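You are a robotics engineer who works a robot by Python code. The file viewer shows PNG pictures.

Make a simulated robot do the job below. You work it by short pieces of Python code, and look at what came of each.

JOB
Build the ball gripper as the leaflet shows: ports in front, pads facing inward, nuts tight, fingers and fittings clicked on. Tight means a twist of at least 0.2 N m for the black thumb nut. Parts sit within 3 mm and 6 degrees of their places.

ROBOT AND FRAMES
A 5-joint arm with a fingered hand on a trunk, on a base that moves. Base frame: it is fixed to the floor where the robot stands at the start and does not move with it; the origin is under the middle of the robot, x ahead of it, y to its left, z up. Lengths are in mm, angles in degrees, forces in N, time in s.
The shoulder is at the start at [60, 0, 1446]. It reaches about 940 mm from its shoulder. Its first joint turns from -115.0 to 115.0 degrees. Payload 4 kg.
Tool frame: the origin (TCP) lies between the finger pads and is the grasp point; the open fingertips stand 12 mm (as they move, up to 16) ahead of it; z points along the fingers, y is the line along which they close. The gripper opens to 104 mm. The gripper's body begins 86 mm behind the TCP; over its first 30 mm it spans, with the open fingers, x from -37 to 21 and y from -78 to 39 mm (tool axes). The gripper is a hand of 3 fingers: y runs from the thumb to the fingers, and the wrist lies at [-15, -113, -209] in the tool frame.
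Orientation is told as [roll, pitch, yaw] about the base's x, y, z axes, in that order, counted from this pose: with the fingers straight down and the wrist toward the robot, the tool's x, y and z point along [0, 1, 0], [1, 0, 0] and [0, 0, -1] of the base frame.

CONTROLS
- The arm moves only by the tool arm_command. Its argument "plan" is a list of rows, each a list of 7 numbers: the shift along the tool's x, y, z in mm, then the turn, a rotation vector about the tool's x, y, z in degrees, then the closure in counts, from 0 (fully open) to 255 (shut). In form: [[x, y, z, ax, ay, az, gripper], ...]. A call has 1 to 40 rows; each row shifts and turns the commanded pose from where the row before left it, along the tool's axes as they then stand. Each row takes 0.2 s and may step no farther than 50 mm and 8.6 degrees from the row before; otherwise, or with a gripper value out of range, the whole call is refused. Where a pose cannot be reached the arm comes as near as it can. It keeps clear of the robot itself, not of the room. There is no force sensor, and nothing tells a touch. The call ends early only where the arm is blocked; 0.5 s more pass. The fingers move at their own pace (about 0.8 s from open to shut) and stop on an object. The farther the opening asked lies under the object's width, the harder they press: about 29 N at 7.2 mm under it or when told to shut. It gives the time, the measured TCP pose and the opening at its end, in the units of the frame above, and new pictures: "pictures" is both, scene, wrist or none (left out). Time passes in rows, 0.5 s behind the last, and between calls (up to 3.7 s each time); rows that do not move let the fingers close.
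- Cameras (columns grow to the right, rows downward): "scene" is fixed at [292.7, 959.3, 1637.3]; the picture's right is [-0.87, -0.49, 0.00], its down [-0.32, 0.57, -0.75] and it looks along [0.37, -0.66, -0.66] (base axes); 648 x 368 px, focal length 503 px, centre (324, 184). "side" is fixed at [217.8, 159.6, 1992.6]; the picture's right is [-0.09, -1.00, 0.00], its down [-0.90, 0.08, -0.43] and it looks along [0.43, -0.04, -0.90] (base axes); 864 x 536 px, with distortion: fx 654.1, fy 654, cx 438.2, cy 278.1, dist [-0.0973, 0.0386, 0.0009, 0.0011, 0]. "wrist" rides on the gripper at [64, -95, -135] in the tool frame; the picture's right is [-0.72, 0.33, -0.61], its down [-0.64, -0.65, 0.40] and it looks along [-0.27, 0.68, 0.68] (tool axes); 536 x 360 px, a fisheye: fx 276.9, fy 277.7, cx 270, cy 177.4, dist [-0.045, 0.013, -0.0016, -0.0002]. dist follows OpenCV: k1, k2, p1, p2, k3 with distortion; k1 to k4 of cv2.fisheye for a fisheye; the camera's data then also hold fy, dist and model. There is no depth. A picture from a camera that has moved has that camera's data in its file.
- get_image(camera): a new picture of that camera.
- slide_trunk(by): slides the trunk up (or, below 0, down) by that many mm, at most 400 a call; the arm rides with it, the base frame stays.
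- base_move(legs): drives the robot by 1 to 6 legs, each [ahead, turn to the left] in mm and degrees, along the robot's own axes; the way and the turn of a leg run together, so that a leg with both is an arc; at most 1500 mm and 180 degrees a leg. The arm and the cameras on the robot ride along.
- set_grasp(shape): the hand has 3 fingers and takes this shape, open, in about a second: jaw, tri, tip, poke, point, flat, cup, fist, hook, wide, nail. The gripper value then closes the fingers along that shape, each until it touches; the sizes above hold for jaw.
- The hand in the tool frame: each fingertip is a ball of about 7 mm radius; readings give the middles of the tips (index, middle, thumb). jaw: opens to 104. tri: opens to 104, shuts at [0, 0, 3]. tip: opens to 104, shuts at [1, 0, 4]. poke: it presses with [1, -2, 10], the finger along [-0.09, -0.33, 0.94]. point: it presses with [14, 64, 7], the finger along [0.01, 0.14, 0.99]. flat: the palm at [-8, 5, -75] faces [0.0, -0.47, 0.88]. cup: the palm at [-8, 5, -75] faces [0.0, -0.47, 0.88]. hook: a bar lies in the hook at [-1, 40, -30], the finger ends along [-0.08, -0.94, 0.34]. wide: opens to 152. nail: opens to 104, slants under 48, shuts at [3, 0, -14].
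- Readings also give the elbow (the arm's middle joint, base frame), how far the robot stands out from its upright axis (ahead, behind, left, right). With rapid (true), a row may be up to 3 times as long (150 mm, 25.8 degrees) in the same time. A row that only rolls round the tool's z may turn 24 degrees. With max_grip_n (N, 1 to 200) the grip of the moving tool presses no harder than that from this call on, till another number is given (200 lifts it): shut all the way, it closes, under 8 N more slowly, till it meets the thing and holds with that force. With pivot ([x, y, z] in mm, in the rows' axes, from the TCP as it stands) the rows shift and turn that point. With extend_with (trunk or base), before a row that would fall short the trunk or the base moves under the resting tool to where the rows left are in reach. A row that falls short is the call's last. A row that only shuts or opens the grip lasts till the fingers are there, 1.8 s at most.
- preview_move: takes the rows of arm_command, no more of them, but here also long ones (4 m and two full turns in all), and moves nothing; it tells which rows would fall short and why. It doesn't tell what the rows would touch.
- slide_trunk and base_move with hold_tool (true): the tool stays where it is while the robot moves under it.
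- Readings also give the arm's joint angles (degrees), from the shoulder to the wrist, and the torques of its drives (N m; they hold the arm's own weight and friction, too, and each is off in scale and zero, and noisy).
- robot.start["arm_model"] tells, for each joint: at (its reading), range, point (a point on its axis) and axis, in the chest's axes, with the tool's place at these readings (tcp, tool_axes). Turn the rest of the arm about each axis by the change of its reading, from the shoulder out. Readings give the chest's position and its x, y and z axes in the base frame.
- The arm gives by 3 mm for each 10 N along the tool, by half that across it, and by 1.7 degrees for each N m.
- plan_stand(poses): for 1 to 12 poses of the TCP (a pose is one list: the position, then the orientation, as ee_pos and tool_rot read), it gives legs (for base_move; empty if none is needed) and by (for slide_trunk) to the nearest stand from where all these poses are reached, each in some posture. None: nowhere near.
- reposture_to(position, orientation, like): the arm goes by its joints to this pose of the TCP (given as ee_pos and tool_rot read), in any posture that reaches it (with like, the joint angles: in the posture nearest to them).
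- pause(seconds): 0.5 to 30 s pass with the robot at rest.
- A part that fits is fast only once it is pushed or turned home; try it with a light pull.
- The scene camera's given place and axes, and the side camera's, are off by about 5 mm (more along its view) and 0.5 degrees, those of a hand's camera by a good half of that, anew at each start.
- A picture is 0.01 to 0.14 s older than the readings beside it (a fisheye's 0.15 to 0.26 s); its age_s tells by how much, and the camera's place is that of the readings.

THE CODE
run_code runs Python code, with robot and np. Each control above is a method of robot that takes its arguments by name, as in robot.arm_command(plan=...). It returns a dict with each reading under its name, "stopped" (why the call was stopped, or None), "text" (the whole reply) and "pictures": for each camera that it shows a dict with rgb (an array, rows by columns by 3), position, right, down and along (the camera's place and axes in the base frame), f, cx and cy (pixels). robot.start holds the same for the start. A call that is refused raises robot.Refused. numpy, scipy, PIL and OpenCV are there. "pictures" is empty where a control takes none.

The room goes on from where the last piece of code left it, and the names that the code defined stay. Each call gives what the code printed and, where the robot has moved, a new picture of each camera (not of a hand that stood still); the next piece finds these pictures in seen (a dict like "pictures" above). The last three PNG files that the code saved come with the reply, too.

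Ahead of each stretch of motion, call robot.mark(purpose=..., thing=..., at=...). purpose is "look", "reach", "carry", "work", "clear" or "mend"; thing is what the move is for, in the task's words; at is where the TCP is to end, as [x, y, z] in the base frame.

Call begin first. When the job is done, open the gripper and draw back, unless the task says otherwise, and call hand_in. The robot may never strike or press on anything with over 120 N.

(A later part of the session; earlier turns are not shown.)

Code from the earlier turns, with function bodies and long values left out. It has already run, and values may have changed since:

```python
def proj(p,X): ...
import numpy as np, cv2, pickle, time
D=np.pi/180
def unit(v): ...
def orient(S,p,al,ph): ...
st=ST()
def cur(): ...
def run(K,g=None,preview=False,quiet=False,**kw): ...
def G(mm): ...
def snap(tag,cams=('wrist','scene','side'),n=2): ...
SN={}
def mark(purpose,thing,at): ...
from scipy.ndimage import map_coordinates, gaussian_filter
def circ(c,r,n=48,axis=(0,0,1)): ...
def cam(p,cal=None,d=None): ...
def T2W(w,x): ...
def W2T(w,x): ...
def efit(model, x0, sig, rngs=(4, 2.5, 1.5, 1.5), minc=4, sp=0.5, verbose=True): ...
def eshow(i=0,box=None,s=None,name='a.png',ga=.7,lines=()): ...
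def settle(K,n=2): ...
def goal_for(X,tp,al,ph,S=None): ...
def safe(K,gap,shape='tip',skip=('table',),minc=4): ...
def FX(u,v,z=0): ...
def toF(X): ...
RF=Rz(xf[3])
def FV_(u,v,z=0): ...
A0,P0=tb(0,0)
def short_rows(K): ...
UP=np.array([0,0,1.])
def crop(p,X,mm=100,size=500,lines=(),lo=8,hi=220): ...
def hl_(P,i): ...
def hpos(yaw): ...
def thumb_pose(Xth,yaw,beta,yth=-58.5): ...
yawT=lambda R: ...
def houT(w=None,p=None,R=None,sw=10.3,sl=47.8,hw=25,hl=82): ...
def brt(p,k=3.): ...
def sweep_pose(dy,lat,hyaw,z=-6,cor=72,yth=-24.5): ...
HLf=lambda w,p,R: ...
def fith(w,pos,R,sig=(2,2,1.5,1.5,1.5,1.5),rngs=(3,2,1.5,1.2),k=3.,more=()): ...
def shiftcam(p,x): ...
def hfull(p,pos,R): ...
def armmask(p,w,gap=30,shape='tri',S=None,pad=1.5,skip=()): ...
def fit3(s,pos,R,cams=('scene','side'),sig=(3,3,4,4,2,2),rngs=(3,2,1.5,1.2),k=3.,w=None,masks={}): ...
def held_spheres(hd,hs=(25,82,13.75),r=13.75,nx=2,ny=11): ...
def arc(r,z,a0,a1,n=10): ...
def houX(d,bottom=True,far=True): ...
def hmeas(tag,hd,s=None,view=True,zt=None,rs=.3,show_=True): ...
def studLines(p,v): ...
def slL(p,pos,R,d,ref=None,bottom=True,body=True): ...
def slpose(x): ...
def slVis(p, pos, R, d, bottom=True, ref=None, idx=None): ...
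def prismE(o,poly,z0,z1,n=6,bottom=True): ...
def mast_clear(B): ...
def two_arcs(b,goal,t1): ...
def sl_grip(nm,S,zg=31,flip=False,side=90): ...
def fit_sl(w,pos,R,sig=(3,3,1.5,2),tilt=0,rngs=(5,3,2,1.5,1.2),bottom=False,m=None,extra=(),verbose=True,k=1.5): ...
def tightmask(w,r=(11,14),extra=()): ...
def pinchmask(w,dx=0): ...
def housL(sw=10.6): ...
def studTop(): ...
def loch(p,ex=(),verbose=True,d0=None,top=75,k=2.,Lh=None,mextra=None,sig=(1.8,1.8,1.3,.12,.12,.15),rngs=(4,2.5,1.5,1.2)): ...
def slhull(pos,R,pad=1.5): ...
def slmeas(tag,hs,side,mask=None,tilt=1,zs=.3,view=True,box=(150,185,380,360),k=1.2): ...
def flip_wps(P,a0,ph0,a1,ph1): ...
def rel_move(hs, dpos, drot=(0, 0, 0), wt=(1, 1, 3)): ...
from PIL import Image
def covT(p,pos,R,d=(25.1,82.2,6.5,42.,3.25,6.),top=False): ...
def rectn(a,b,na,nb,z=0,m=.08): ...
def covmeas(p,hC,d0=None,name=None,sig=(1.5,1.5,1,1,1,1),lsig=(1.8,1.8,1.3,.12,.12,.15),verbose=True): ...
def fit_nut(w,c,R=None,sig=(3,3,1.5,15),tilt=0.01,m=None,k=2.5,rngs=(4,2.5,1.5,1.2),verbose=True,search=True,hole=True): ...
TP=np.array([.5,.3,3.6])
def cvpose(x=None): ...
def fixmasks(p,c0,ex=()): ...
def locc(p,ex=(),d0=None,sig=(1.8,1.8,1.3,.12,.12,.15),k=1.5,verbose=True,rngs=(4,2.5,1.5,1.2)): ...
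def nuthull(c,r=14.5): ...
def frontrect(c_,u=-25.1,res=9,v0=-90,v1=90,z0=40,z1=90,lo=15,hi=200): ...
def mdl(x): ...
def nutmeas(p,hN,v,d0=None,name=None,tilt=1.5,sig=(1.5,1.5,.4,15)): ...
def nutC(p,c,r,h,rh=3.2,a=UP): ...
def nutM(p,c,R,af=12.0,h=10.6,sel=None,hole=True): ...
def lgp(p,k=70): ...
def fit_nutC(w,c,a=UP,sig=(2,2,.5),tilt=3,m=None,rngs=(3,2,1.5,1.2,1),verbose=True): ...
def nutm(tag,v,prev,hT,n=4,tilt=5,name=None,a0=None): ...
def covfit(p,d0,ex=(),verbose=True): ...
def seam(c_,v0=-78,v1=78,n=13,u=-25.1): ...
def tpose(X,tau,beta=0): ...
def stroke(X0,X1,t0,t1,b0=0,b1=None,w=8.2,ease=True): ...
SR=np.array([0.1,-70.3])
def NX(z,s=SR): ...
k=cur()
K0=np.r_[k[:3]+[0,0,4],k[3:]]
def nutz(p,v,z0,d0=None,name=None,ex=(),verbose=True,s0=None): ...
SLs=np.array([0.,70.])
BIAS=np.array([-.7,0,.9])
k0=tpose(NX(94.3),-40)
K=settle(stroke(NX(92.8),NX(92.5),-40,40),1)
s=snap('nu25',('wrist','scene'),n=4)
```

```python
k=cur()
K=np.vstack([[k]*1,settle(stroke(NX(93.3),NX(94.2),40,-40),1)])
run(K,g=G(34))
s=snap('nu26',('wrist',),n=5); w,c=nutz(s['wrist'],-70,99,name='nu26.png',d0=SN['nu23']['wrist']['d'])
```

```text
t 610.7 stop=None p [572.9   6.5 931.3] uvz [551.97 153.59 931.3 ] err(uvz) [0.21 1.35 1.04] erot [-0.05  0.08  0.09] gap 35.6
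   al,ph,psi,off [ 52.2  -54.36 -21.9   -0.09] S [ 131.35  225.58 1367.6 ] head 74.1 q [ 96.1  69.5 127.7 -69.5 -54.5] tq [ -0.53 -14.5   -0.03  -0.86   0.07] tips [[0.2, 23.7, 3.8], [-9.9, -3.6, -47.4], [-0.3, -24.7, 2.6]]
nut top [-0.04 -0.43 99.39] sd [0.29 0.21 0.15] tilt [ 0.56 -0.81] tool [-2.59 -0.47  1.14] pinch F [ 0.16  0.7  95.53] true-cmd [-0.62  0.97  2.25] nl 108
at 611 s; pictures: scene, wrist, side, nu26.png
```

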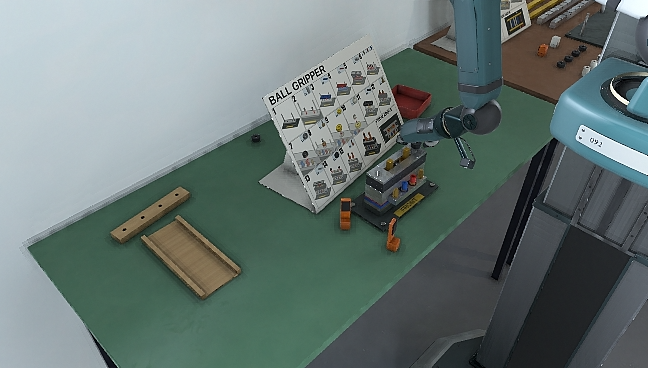

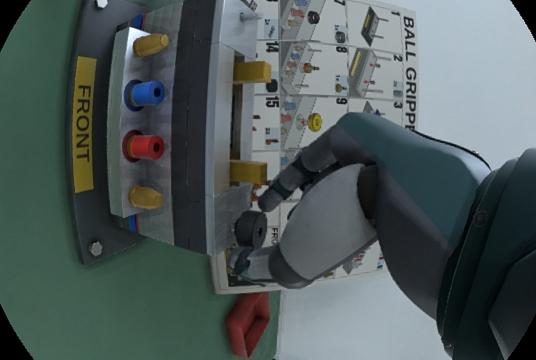

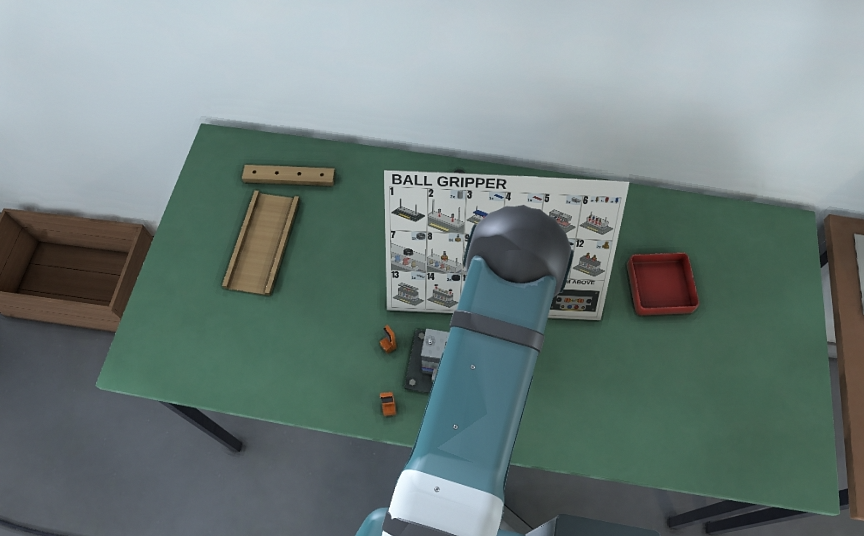

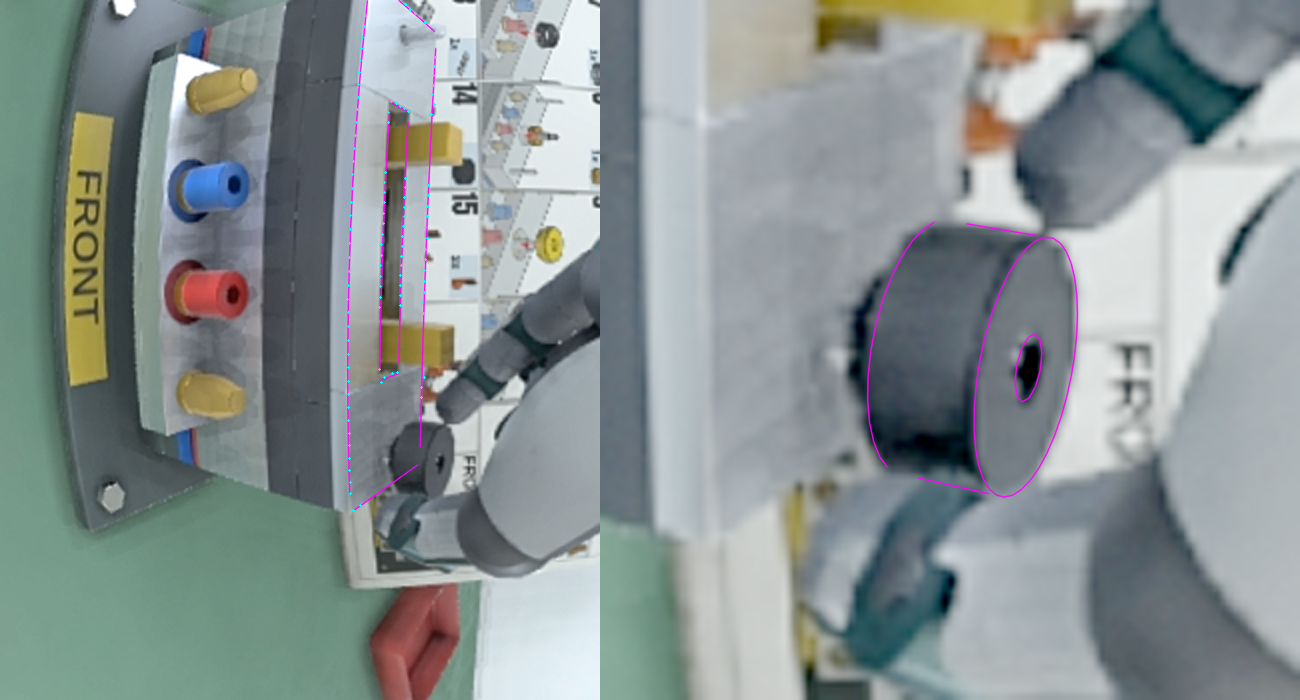

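```python
BIAS=np.array([-.7,.3,1.3])
k0=tpose(NX(94.2),-40)
run(np.array([k0]*3),g=255,max_grip_n=12)
run(settle(np.array([tpose(NX(96),-40),tpose(NX(97.4),-40)]),1))
s=snap('nu27',('wrist',),n=4); w,c=nutz(s['wrist'],-70,100.5,name='nu27.png',d0=SN['nu26']['wrist']['d'])
```

```text
t 611.8 stop=None p [573.6   5.2 929.1] uvz [552.98 152.52 929.1 ] err(uvz) [ 1.22  0.57 -0.76] erot [ 0.05 -0.08  0.21] gap 20.5
   al,ph,psi,off [ 52.36 -54.42 -22.16   0.19] S [ 131.5   225.41 1367.61] head 74.1 q [ 96.2  69.7 127.5 -69.5 -54.4] tq [ -0.6  -14.54  -0.1   -0.81   0.09] tips [[-0.1, 16.2, 3.5], [-8.4, -4.5, -47.7], [-0.1, -19.0, 3.2]]
t 612.7 stop=None p [573.4   4.5 930.6] uvz [552.96 151.79 930.6 ] err(uvz) [ 1.21 -0.16 -2.46] erot [0.   0.   0.19] gap 19.3
   al,ph,psi,off [ 52.28 -54.71 -22.55   0.46] S [ 131.27  226.7  1366.21] head 74.1 q [ 96.2  69.4 127.7 -69.3 -54.4] tq [ -0.89 -18.57  -1.84  -2.43  -0.05] tips [[0.0, 14.7, 4.2], [-7.5, -3.3, -55.9], [1.3, -18.5, 2.3]]
nut top [-0.03 -0.78 99.08] sd [0.3  0.23 0.15] tilt [ 1.03 -0.74] tool [-2.37 -0.28 -0.25] pinch F [ 0.6  -0.66 94.29] true-cmd [-0.2  -0.09 -1.8 ] nl 105
at 613 s; pictures: scene, wrist, side, nu27.png
```

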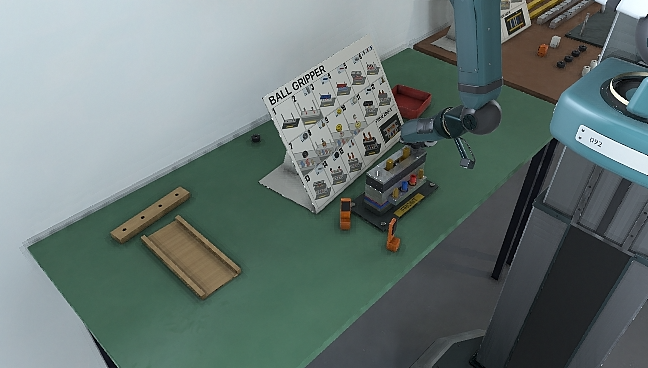

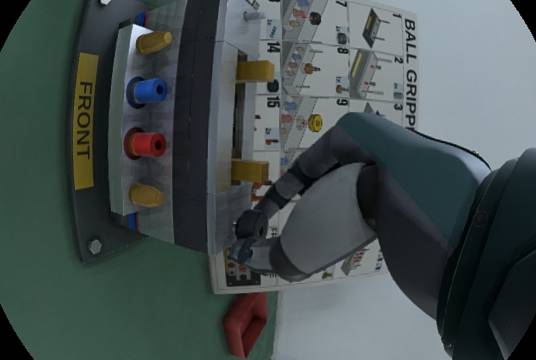

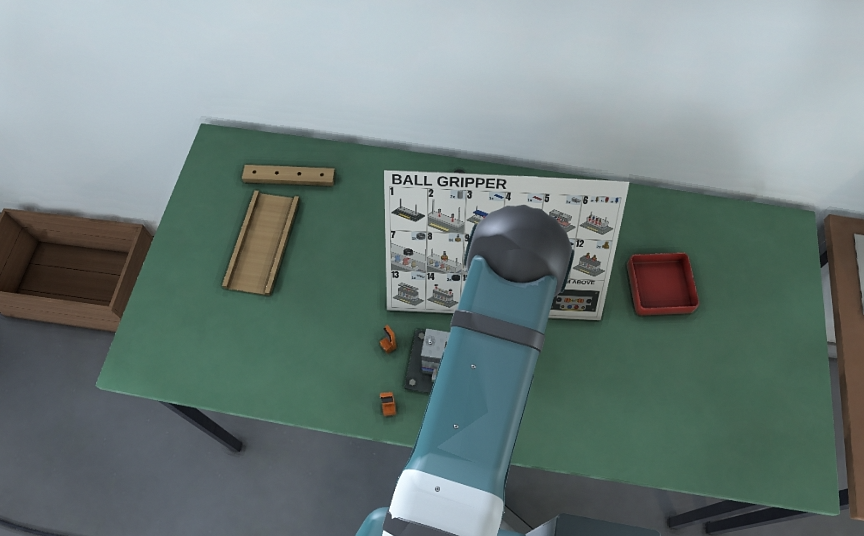

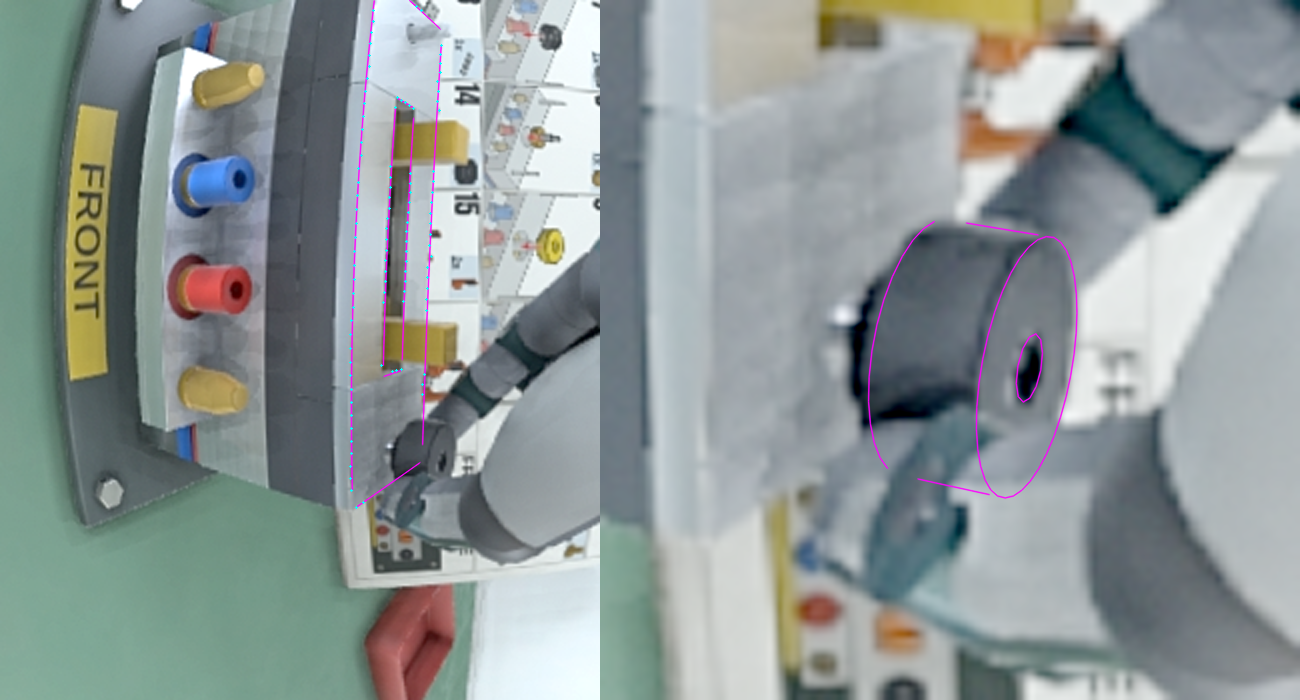

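```python
IDX=np.array([.2,24.,4.])
def opose(s0,ang,r,zs,press,a=None,p_=None):
    # index ball on the nut's top: zs surface height (F), press mm of overtravel
    a=A0 if a is None else a; p_=P0 if p_ is None else p_
    X_=FX(s0[0]+r*np.cos(ang*D)-BO[0],s0[1]+r*np.sin(ang*D)-BO[1],zs+12.6-IDX[2]-press-BO[2])
    return np.r_[goal_for(X_,IDX,a,p_),a,p_]
def orbit(s0,ang0,turns,z0,pitch=1.,r=9.,press=3.2,n=10):
    m=int(round(turns*n)); return np.array([opose(s0,ang0-360*i/n,r,z0-pitch*i/n,press) for i in range(1,m+1)])
BO=np.array([-.2,.6,.6])
K1=stroke(NX(95),NX(93.8),-40,0); k=K1[-1]
o0=opose(SR,-12,8.3,99,-4); o1=opose(SR,-12,8.3,99,3.2)
K2=np.vstack([[k],[np.r_[k[:3]+[0,0,9],k[3:]]],[np.r_[(k[:3]+o0[:3])/2*[1,1,0]+[0,0,o0[2]+1],k[3:]]],[o0],[(o0+o1)/2],[o1]])
K3=orbit(SR,-12,2,99)
K=np.vstack([K1,K2,K3]); gs=[255]*len(K1)+[G(34)]*(len(K2)+len(K3))
print(len(K)); 
if safe(K,34,'tip',minc=1) and not short_rows(K)[0]:
    run(np.vstack([K1,K2]),g=gs[:len(K1)+len(K2)])
    s=snap('nu28',('wrist','scene'),n=3); w,c=nutz(s['wrist'],-70,99,name='nu28.png',d0=SN['nu20']['wrist']['d'])
    print('index F',toF(T2W(w,st.tips[0]))-[0,-70,0])
```

```text
35
clear [(2.6, 'stack', 'index', 8), (7.6, 'postR', 'index', 0), (37.7, 'silRp', 'thumb', 8), (48.0, 'postL', 'index', 0)] reach 388 n 35 OK (array([ 97.,  58., 125., -66., -51.]), array([102.,  68., 131., -43.,  -0.]))
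t 616.7 stop=None p [559.    9.4 943.6] uvz [537.79 152.82 943.6 ] err(uvz) [ 0.59 -0.59  1.92] erot [ 0.09 -0.53 -0.06] gap 34.9
   al,ph,psi,off [ 37.5    0.34 -27.03  -0.01] S [ 129.91  224.78 1366.91] head 74.1 q [101.1  59.1 128.7 -45.2   0.3] tq [ -0.24 -11.    -0.43   0.29  -0.06] tips [[0.7, 22.8, 4.3], [-8.3, -3.9, -47.4], [0.2, -25.9, 2.9]]
nut top [-0.3  -0.43 99.69] sd [0.18 0.26 0.38] tilt [-3.75 -0.4 ] tool [-0.11 15.17 12.25] pinch F [-14.75   3.33 108.26] true-cmd [-0.1   0.57  4.06] nl 122
index F [  7.28  -1.3  107.68]
at 617 s; pictures: scene, wrist, side, nu28.png
```

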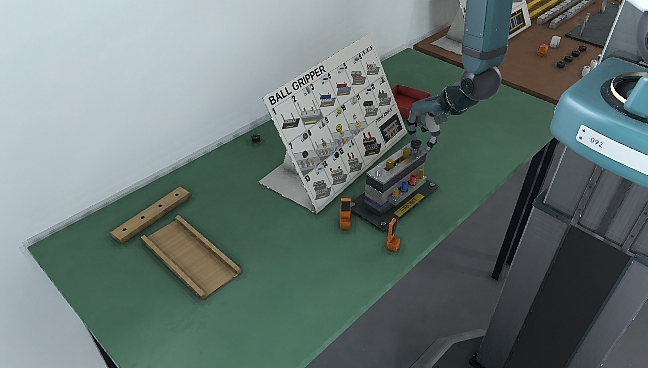

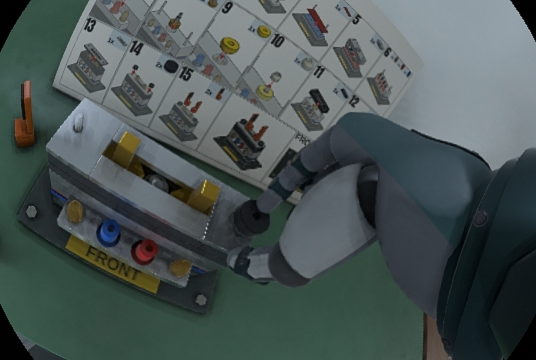

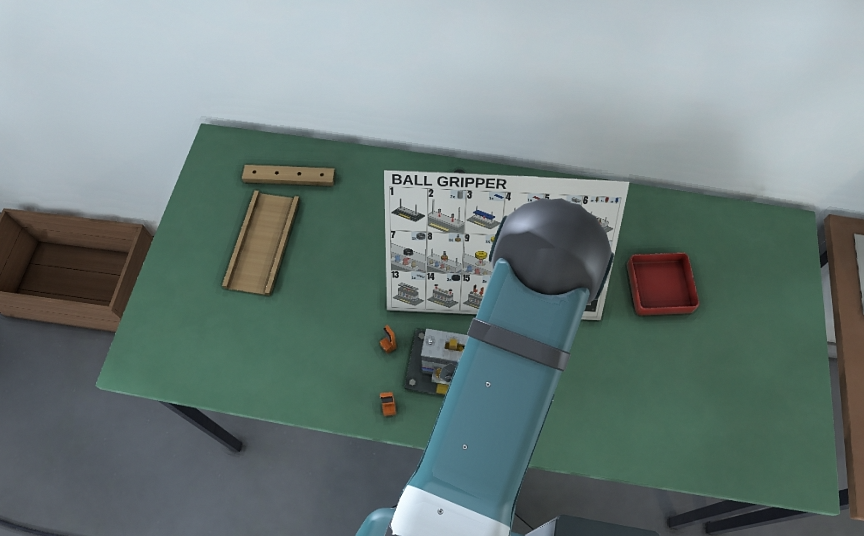

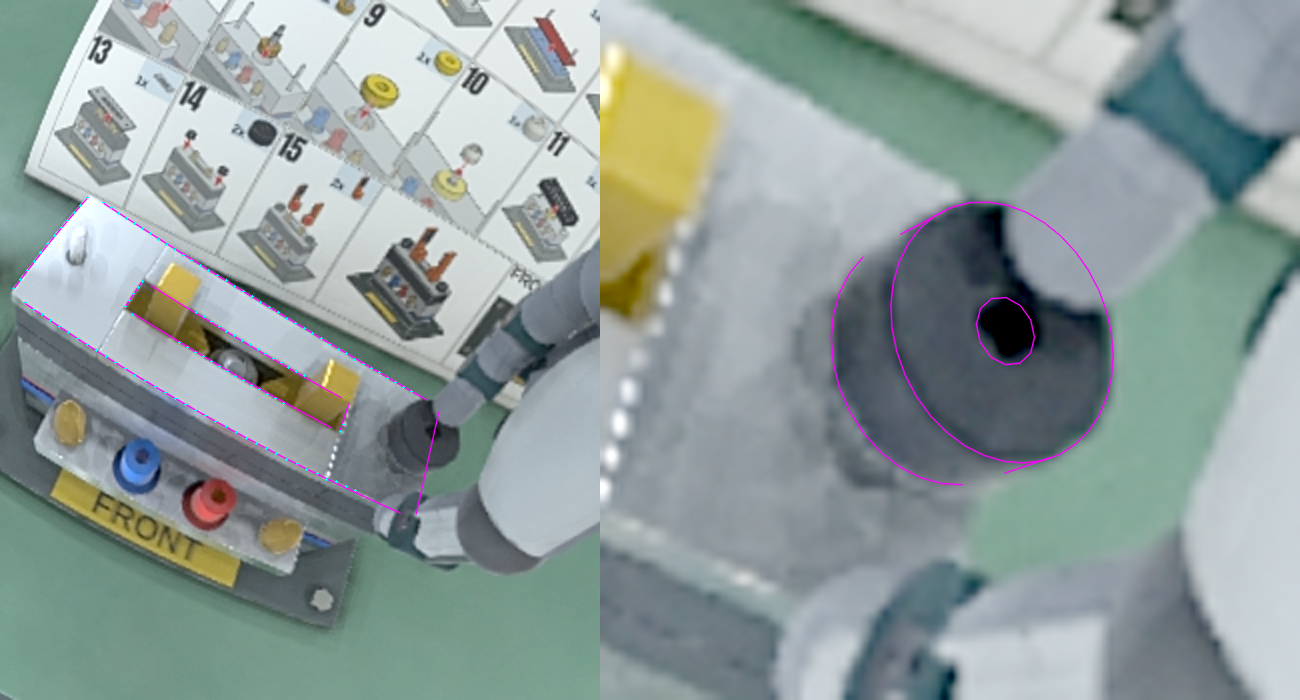

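```python
IDX=np.array([.4,23.4,4.])
run(settle(orbit(SR,-12,2,99),1))
s=snap('nu29',('wrist','scene'),n=3); w,c=nutz(s['wrist'],-70,97.5,name='nu29.png',d0=SN['nu28']['wrist']['d'])
print('index F',toF(T2W(w,st.tips[0]))-[0,-70,0])
```

```text
t 621.4 stop=None p [556.   10.3 942. ] uvz [534.66 152.92 942.  ] err(uvz) [-3.75  0.08  2.32] erot [-0.17  0.14 -0.02] gap 31.9
   al,ph,psi,off [ 36.9   -0.23 -27.14  -0.08] S [ 128.54  225.98 1367.51] head 74.1 q [101.2  59.2 128.6 -44.7  -0.1] tq [ -1.42 -15.25  -4.73  -1.3    0.14] tips [[0.8, 17.1, 3.0], [-8.3, -3.9, -47.4], [0.4, -23.4, 2.6]]
nut top [-0.14  0.06 99.76] sd [0.19 0.25 0.4 ] tilt [-3.07  2.98] tool [ 1.12 17.73  9.9 ] pinch F [-17.32   3.07 106.05] true-cmd [-3.86  0.9   3.85] nl 122
index F [ -0.82  -0.11 106.66]
at 621 s; pictures: scene, wrist, side, nu29.png
```

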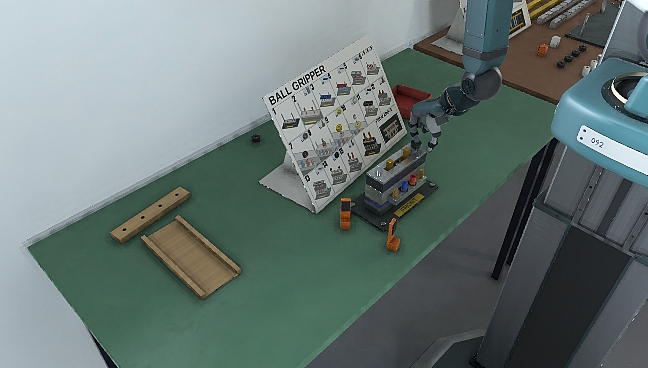

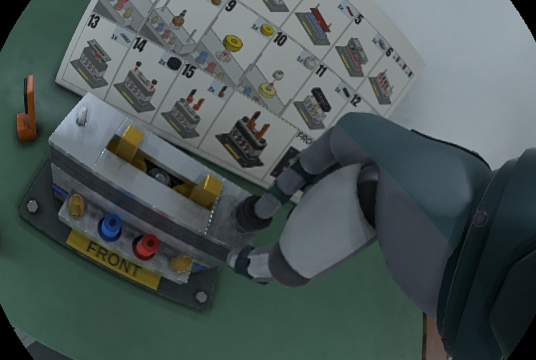

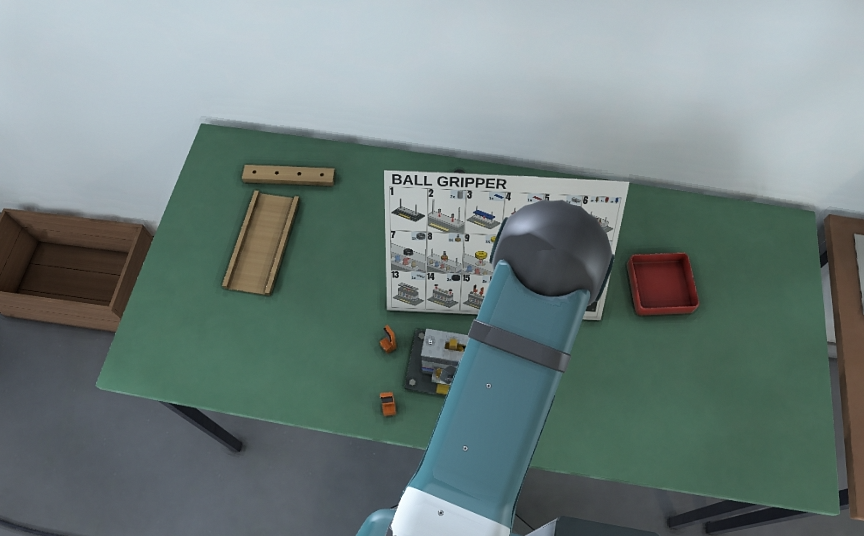

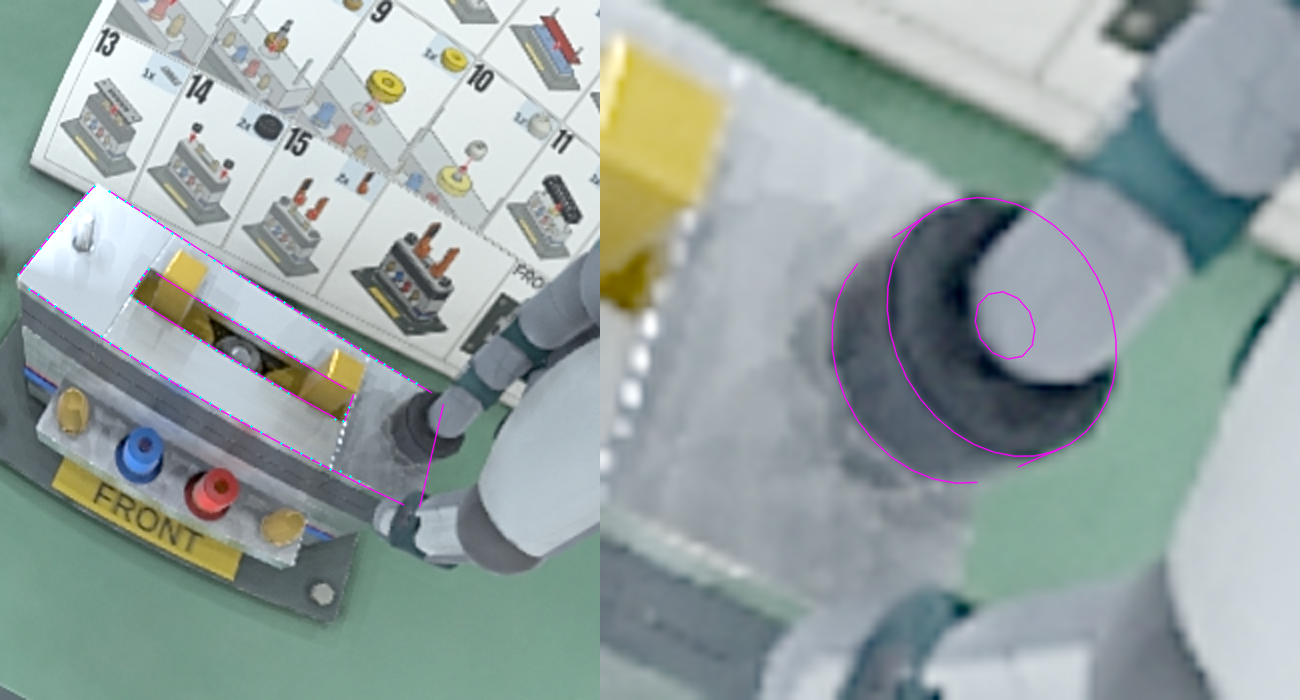

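```python
def topview(c_,c,mm=17,res=12,lo=12,hi=130):
    U,V=np.meshgrid(np.linspace(mm,-mm,2*mm*res),np.linspace(mm,-mm,2*mm*res),indexing='ij')
    P=c+np.c_[U.ravel(),V.ravel(),np.zeros(U.size)]@RF.T; q=proj(c_,P).reshape(*U.shape,2).astype(np.float32)
    im=cv2.remap(np.asarray(c_['rgb'],np.float32),q[...,0],q[...,1],cv2.INTER_CUBIC)
    return np.ascontiguousarray((np.clip(np.log(np.maximum(im,1)/lo)/np.log(hi/lo),0,1)*255).astype(np.uint8))
def phase(w,c,a=UP,m=None):
    # 12th harmonic of the top outline
    m=tightmask(w,r=(9,14)) if m is None else m; q=lgp(w)
    e1=unit(RF[:,0]-a*(a@RF[:,0])); e2=np.cross(a,e1); t=np.arange(0,360,2.5)*D; dr=np.outer(np.cos(t),e1)+np.outer(np.sin(t),e2)
    rs=np.arange(10.6,14,.05); I=q['rgb']; rr=[];ww=[]
    for d_ in dr:
        uv=proj(w,c+rs[:,None]*d_); v=np.stack([map_coordinates(I[:,:,k],[uv[:,1],uv[:,0]],order=3,prefilter=False) for k in range(3)],1)
        g_=np.linalg.norm(np.gradient(v,axis=0),axis=1); j=g_.argmax(); w_=np.maximum(g_-.6*g_[j],0); rr.append((w_*rs).sum()/w_.sum())
        ww.append(0 if (m[int(uv[30,1]),int(uv[30,0])] or j in(0,len(rs)-1)) else min(g_[j],1.2))
    rr,ww=np.array(rr),np.array(ww); A=np.stack([np.ones_like(t)]+[f(k*t) for k in (1,2,3,4,12) for f in (np.cos,np.sin)],1)
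    for it in range(4):
        x=np.linalg.lstsq(np.vstack([A*ww[:,None],.05*np.eye(11)[1:9]]),np.r_[rr*ww,np.zeros(8)],rcond=None)[0]; e=rr-A@x; ww=ww*(np.abs(e)<.45)
    return round(np.degrees(np.arctan2(x[-1],x[-2]))/12%30,1),round(np.hypot(x[-1],x[-2]),3),int((ww>0).sum()),round(float(np.std(e[ww>0])),3)
ims=[]
for tag in ('nu20','nu21','nu23','nu25','nu26','nu27','nu28','nu29'):
    w=cam(SN[tag]['wrist']); c,a=fit_nutC(w,FX(0,-70.4,99.4),sig=(1,1,.4),tilt=3,verbose=False); print(tag,'corner angle',phase(w,c,a)); ims.append(topview(w,c))
Image.fromarray(np.vstack([np.hstack(ims[:4]),np.hstack(ims[4:])])).save('nu30.png')
```

```text
nu20 corner angle (np.float64(20.0), np.float64(0.097), 58, 0.159)
nu21 corner angle (np.float64(10.3), np.float64(0.239), 80, 0.194)
nu23 corner angle (np.float64(13.7), np.float64(0.251), 76, 0.16)
nu25 corner angle (np.float64(21.9), np.float64(0.15), 87, 0.131)
nu26 corner angle (np.float64(19.5), np.float64(0.207), 88, 0.181)
nu27 corner angle (np.float64(2.1), np.float64(0.231), 33, 0.151)
nu28 corner angle (np.float64(10.6), np.float64(0.071), 101, 0.15)
nu29 corner angle (np.float64(1.3), np.float64(0.116), 102, 0.18)
at 621 s; pictures: nu30.png
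```

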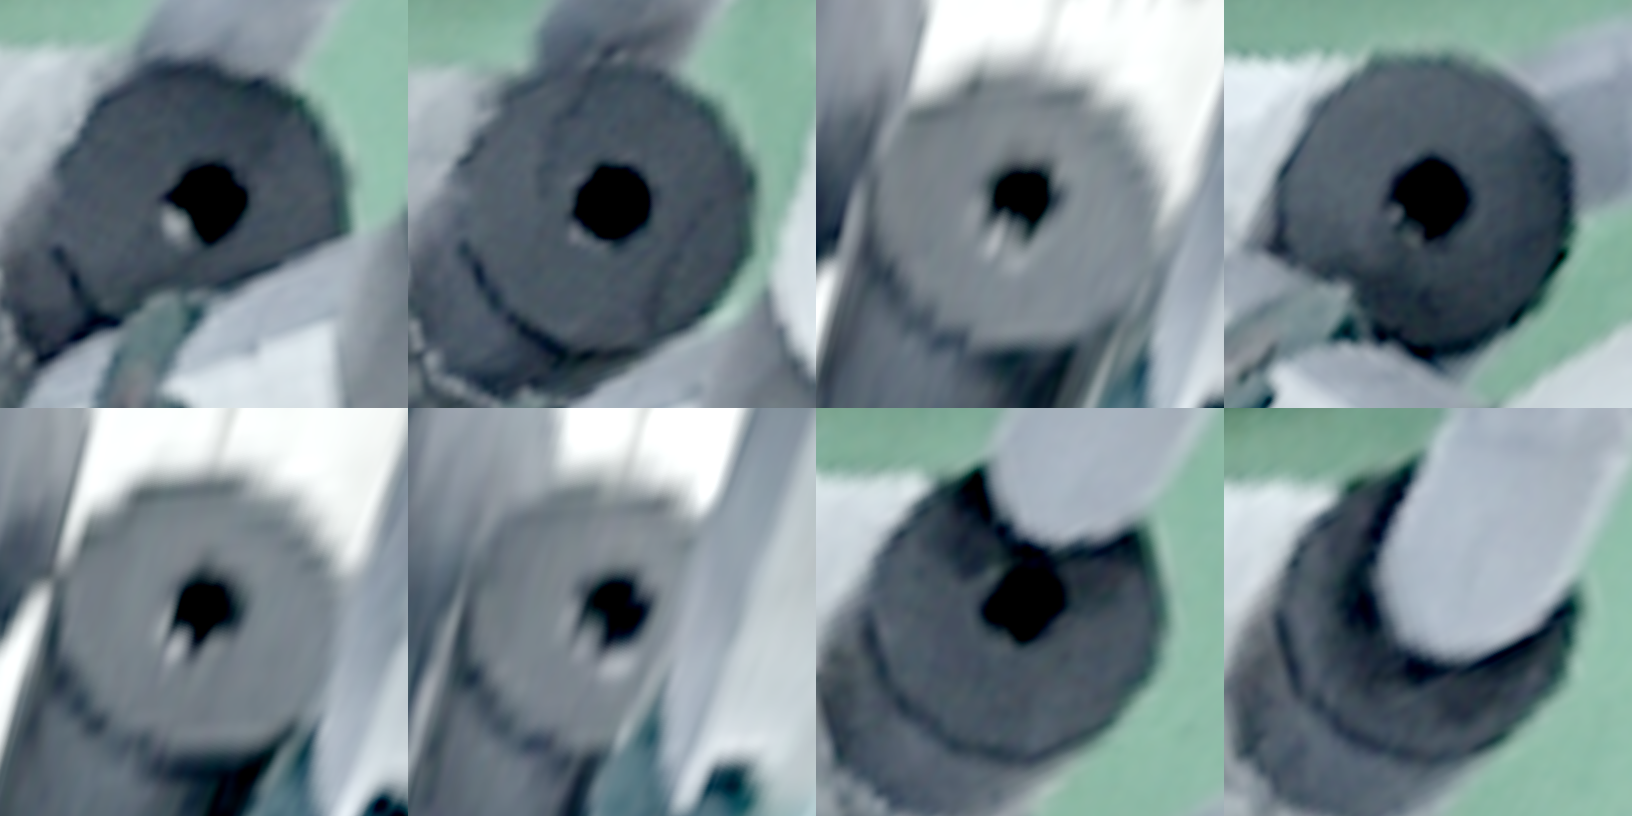

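```python
def hpose(s0,x,y,z,tau=0):
    k=tpose(FX(s0[0]-BO[0],s0[1]-BO[1],z-BO[2]),tau); R_=orient(st.S,k[:3],k[3],k[4])[0]; ey=unit(R_[:,1]*[1,1,0]); ex=np.cross(UP,ey)
    return tpose(FX(s0[0]-BO[0],s0[1]-BO[1],z-BO[2])+x*ex+(y+.8)*ey,tau)
def flicks(s0,z0,halves,h=21.5,dz=.3,Rc=14.3,first=1,tau=0):
    arc=[(52,19.5),(36,Rc+.7),(12,Rc),(-12,Rc),(-36,Rc+.7),(-52,19.5)]; out=[]
    for i in range(halves):
        sg=first*(-1)**i
        out+=[hpose(s0,sg*r_*np.sin(t*D),sg*(r_*np.cos(t*D)-h),z0-dz*(i+j/6),tau) for j,(t,r_) in enumerate(arc)]
    return np.array(out)
mark('mend','black thumb nut',FX(0,-70,98))
k=cur(); up=np.r_[k[:3]+FV_(-3,0,8),k[3:]]
K0=np.array([np.r_[k[:3]+FV_(-3,0,4),k[3:]],up,hpose(SR,3,-5,112),hpose(SR,6,0,107),hpose(SR,11,-1,98)])
K1=flicks(SR,94.2,4); K2=np.array([hpose(SR,15,0,93.2),hpose(SR,15,0,93.2)])
K=np.vstack([K0,K1,K2])
if safe(K,30,'tip',minc=1) and not short_rows(K)[0]:
    run(K0,g=[G(34),G(34),G(34),G(30),G(29)])
    mark('work','black thumb nut',FX(0,-70,96))
    run(np.vstack([K1,K2]),g=G(29))
    s=snap('nu31',('wrist','scene'),n=4); w,c=nutz(s['wrist'],-70,98.5,name='nu31.png',d0=SN['nu28']['wrist']['d']); print(phase(w,c))
```

```text
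clear [(2.6, 'stack', 'thumb', 27), (7.3, 'postR', 'thumb', 28), (35.6, 'silRp', 'thumb', 17), (46.8, 'redp', 'thumb', 17)] reach 399 n 31 OK (array([ 99.,  58., 123., -45.,  -0.]), array([103.,  62., 129., -41.,  -0.]))
t 622.9 stop=None p [577.8  11.5 934.7] uvz [555.42 159.68 934.7 ] err(uvz) [ 1.11 -0.87 -0.18] erot [ 0.02  0.1  -0.15] gap 34.3
   al,ph,psi,off [ 36.9    0.07 -25.71  -0.06] S [ 129.34  225.77 1366.6 ] head 74.1 q [ 99.9  60.4 125.  -42.3  -0.1] tq [ -0.33 -15.1   -1.11  -0.68   0.09] tips [[-0.4, 25.7, 3.7], [-9.4, -3.5, -48.2], [-0.3, -18.3, 1.9]]
t 628.4 stop=None p [580.1  16.4 929.4] uvz [556.38 165.01 929.4 ] err(uvz) [ 0.24  0.77 -0.68] erot [-0.   -0.    0.22] gap 28.4
   al,ph,psi,off [ 37.    -0.13 -25.06   0.1 ] S [ 129.43  225.79 1366.6 ] head 74.1 q [ 99.1  61.4 124.3 -42.6   0. ] tq [ -0.56 -15.01  -1.31  -0.56   0.06] tips [[-0.4, 20.6, 4.0], [-8.9, -4.5, -46.8], [1.4, -21.0, 2.3]]
nut top [ 0.26 -0.18 98.85] sd [0.2  0.3  0.56] tilt [0.74 0.52] tool [-15.46  -2.77  -2.6 ] pinch F [ 6.03 15.01 92.67] true-cmd [1.78 1.41 0.07] nl 131
(np.float64(8.9), np.float64(0.195), 28, 0.095)
at 628 s; pictures: scene, wrist, side, nu31.png
```

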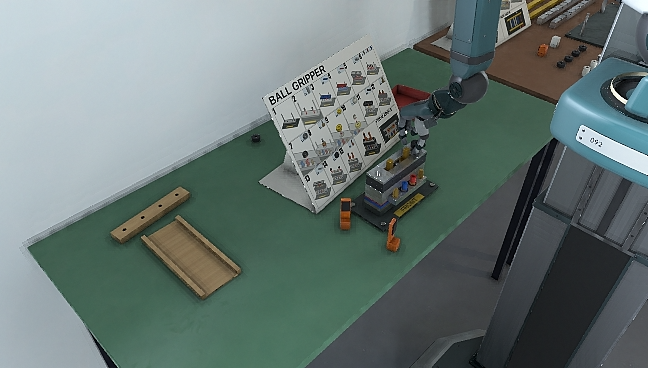

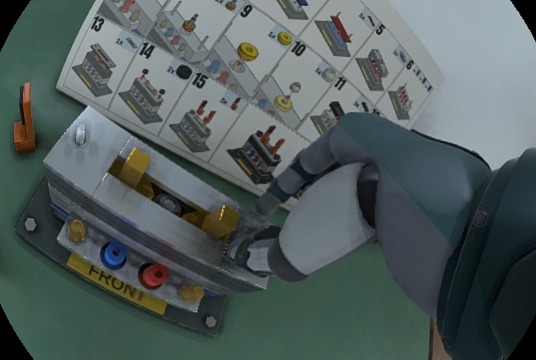

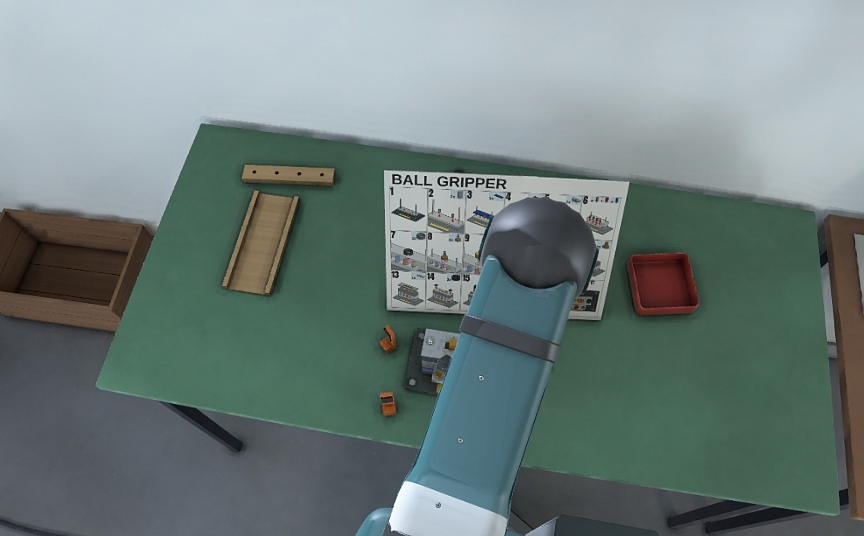

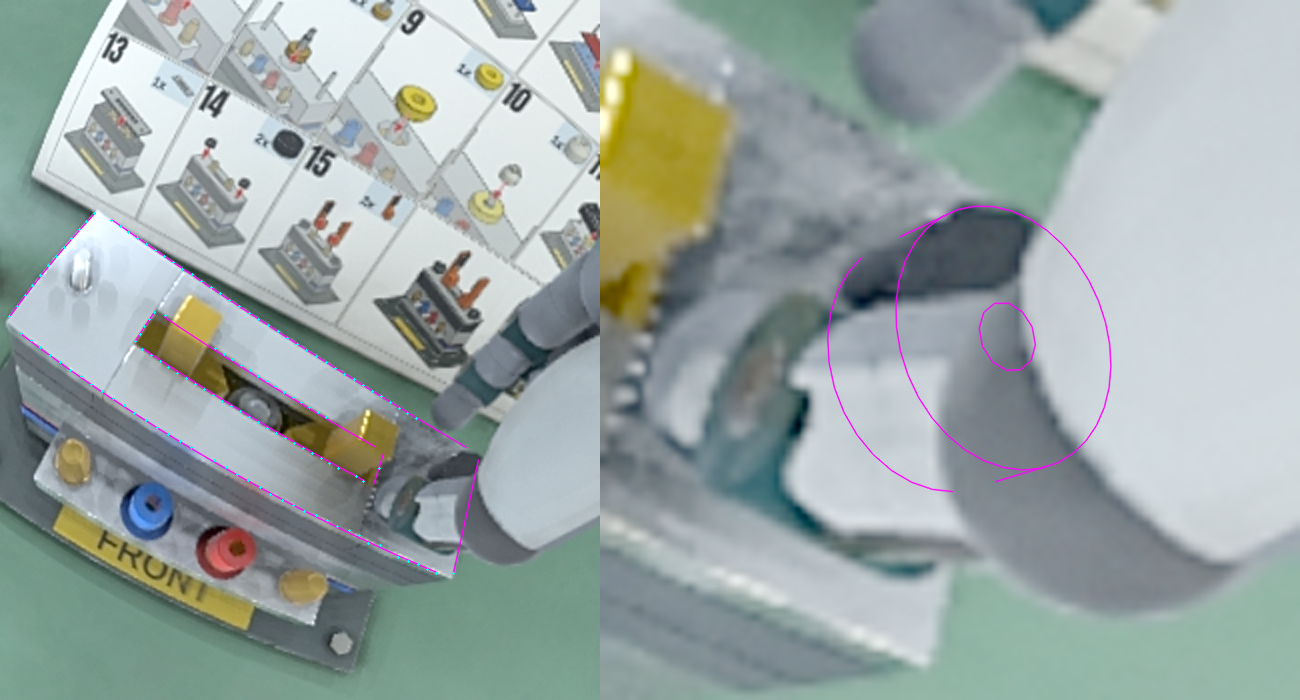

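```python
K=np.vstack([flicks(SR,93.4,5),[hpose(SR,-15,0,92.3)]*2])
run(K,g=G(29))
s=snap('nu32',('wrist','scene'),n=4); w,c=nutz(s['wrist'],-70,97.5,name='nu32.png',d0=SN['nu31']['wrist']['d']); print(phase(w,c))
```

```text
t 635.0 stop=None p [567.2 -10.5 929.8] uvz [550.83 135.7  929.8 ] err(uvz) [1.07 0.75 0.62] erot [-0.02 -0.1   0.02] gap 27.2
   al,ph,psi,off [ 37.1    0.14 -28.93  -0.1 ] S [ 129.47  225.69 1366.6 ] head 74.1 q [103.1  61.5 124.5 -43.1   0. ] tq [ -0.38 -15.29  -0.99  -0.69   0.01] tips [[0.2, 21.8, 3.8], [-8.9, -4.5, -46.8], [0.0, -22.2, 2.8]]
nut top [-0.3  -0.02 98.67] sd [0.18 0.23 0.37] tilt [-2.22  1.79] tool [15.74 -0.47 -1.9 ] pinch F [ -3.29 -14.97  93.13] true-cmd [-1.19  0.75  1.43] nl 119
(np.float64(21.0), np.float64(0.139), 121, 0.139)
at 635 s; pictures: scene, wrist, side, nu32.png
```

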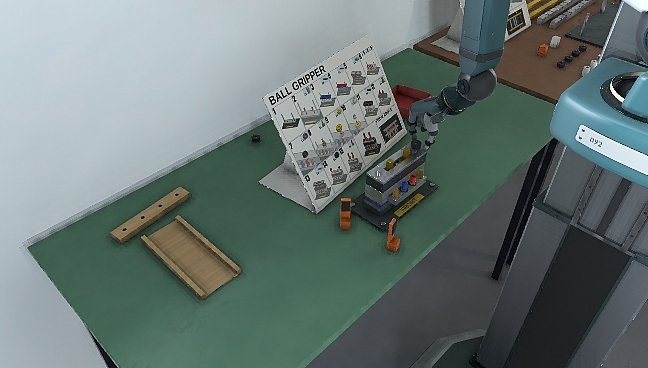

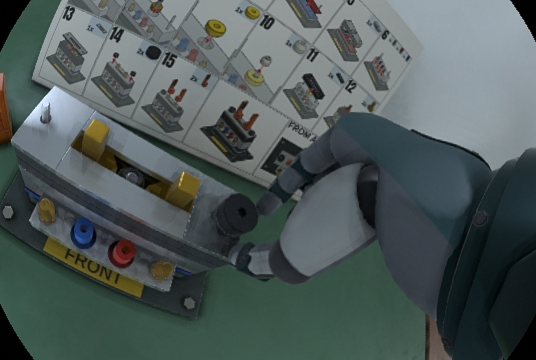

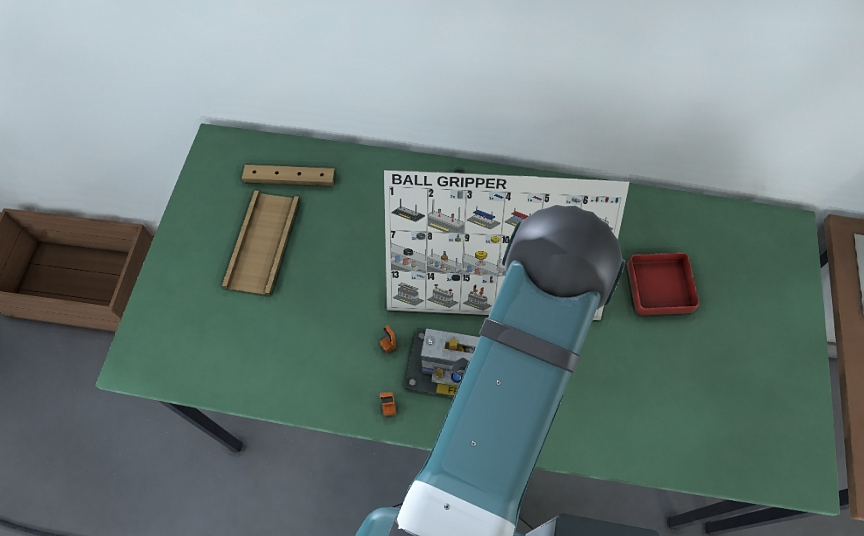

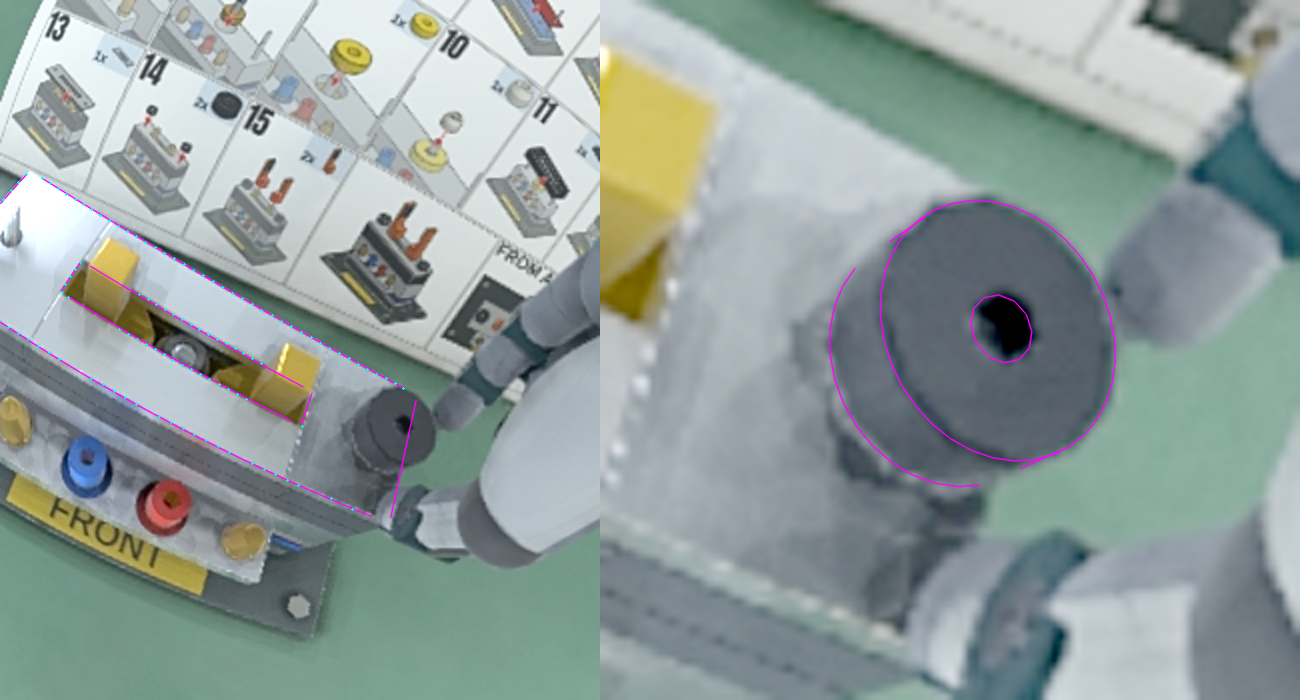

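```python
ims=[]
for tag in ('nu20','nu21','nu28','nu32'):
    w=cam(SN[tag]['wrist']); c,a=fit_nutC(w,FX(0,-70.4,99.),sig=(1,1,.4),tilt=3,verbose=False)
    ims.append(crop(w,c,6,450,lines=[circ(c,3.2)]+[circ(c-[0,0,d_],2.4) for d_ in (3,6)],lo=4,hi=110))
ims2=[crop(SN[t]['scene'],FX(0,-70,92),24,450,lo=15,hi=220) for t in ('nu22','nu28','nu31','nu32')]
Image.fromarray(np.vstack([np.hstack(ims),np.hstack(ims2)])).save('nu33.png')
for tag in ('nu21','nu28','nu29','nu32'):
    w,c=nutz(SN[tag]['wrist'],-70,99,d0=SN[tag]['wrist']['d'],verbose=False); c,a=fit_nutC(w,FX(0.,-70.4,99.),sig=(.05,.05,3),tilt=.1)
```

```text
nutC top F [  0.04 -70.36 100.19] tilt [ 0.03 -0.01  0.  ] tool [ 1.22 -0.44 -6.83] sd [0.05 0.05 0.13 0.1  0.1 ] n 54
nutC top F [ -0.01 -70.41  99.7 ] tilt [-0.01 -0.01  0.  ] tool [-0.01 15.35 12.13] sd [0.04 0.05 0.14 0.1  0.1 ] n 68
nutC top F [ -0.   -70.39  99.17] tilt [-0.02  0.02  0.  ] tool [ 0.86 18.14 10.7 ] sd [0.04 0.05 0.16 0.1  0.1 ] n 62
nutC top F [  0.   -70.4   98.72] tilt [ 0.02 -0.    0.  ] tool [15.58  0.1  -1.81] sd [0.04 0.05 0.13 0.1  0.1 ] n 72
at 635 s; pictures: nu33.png
```

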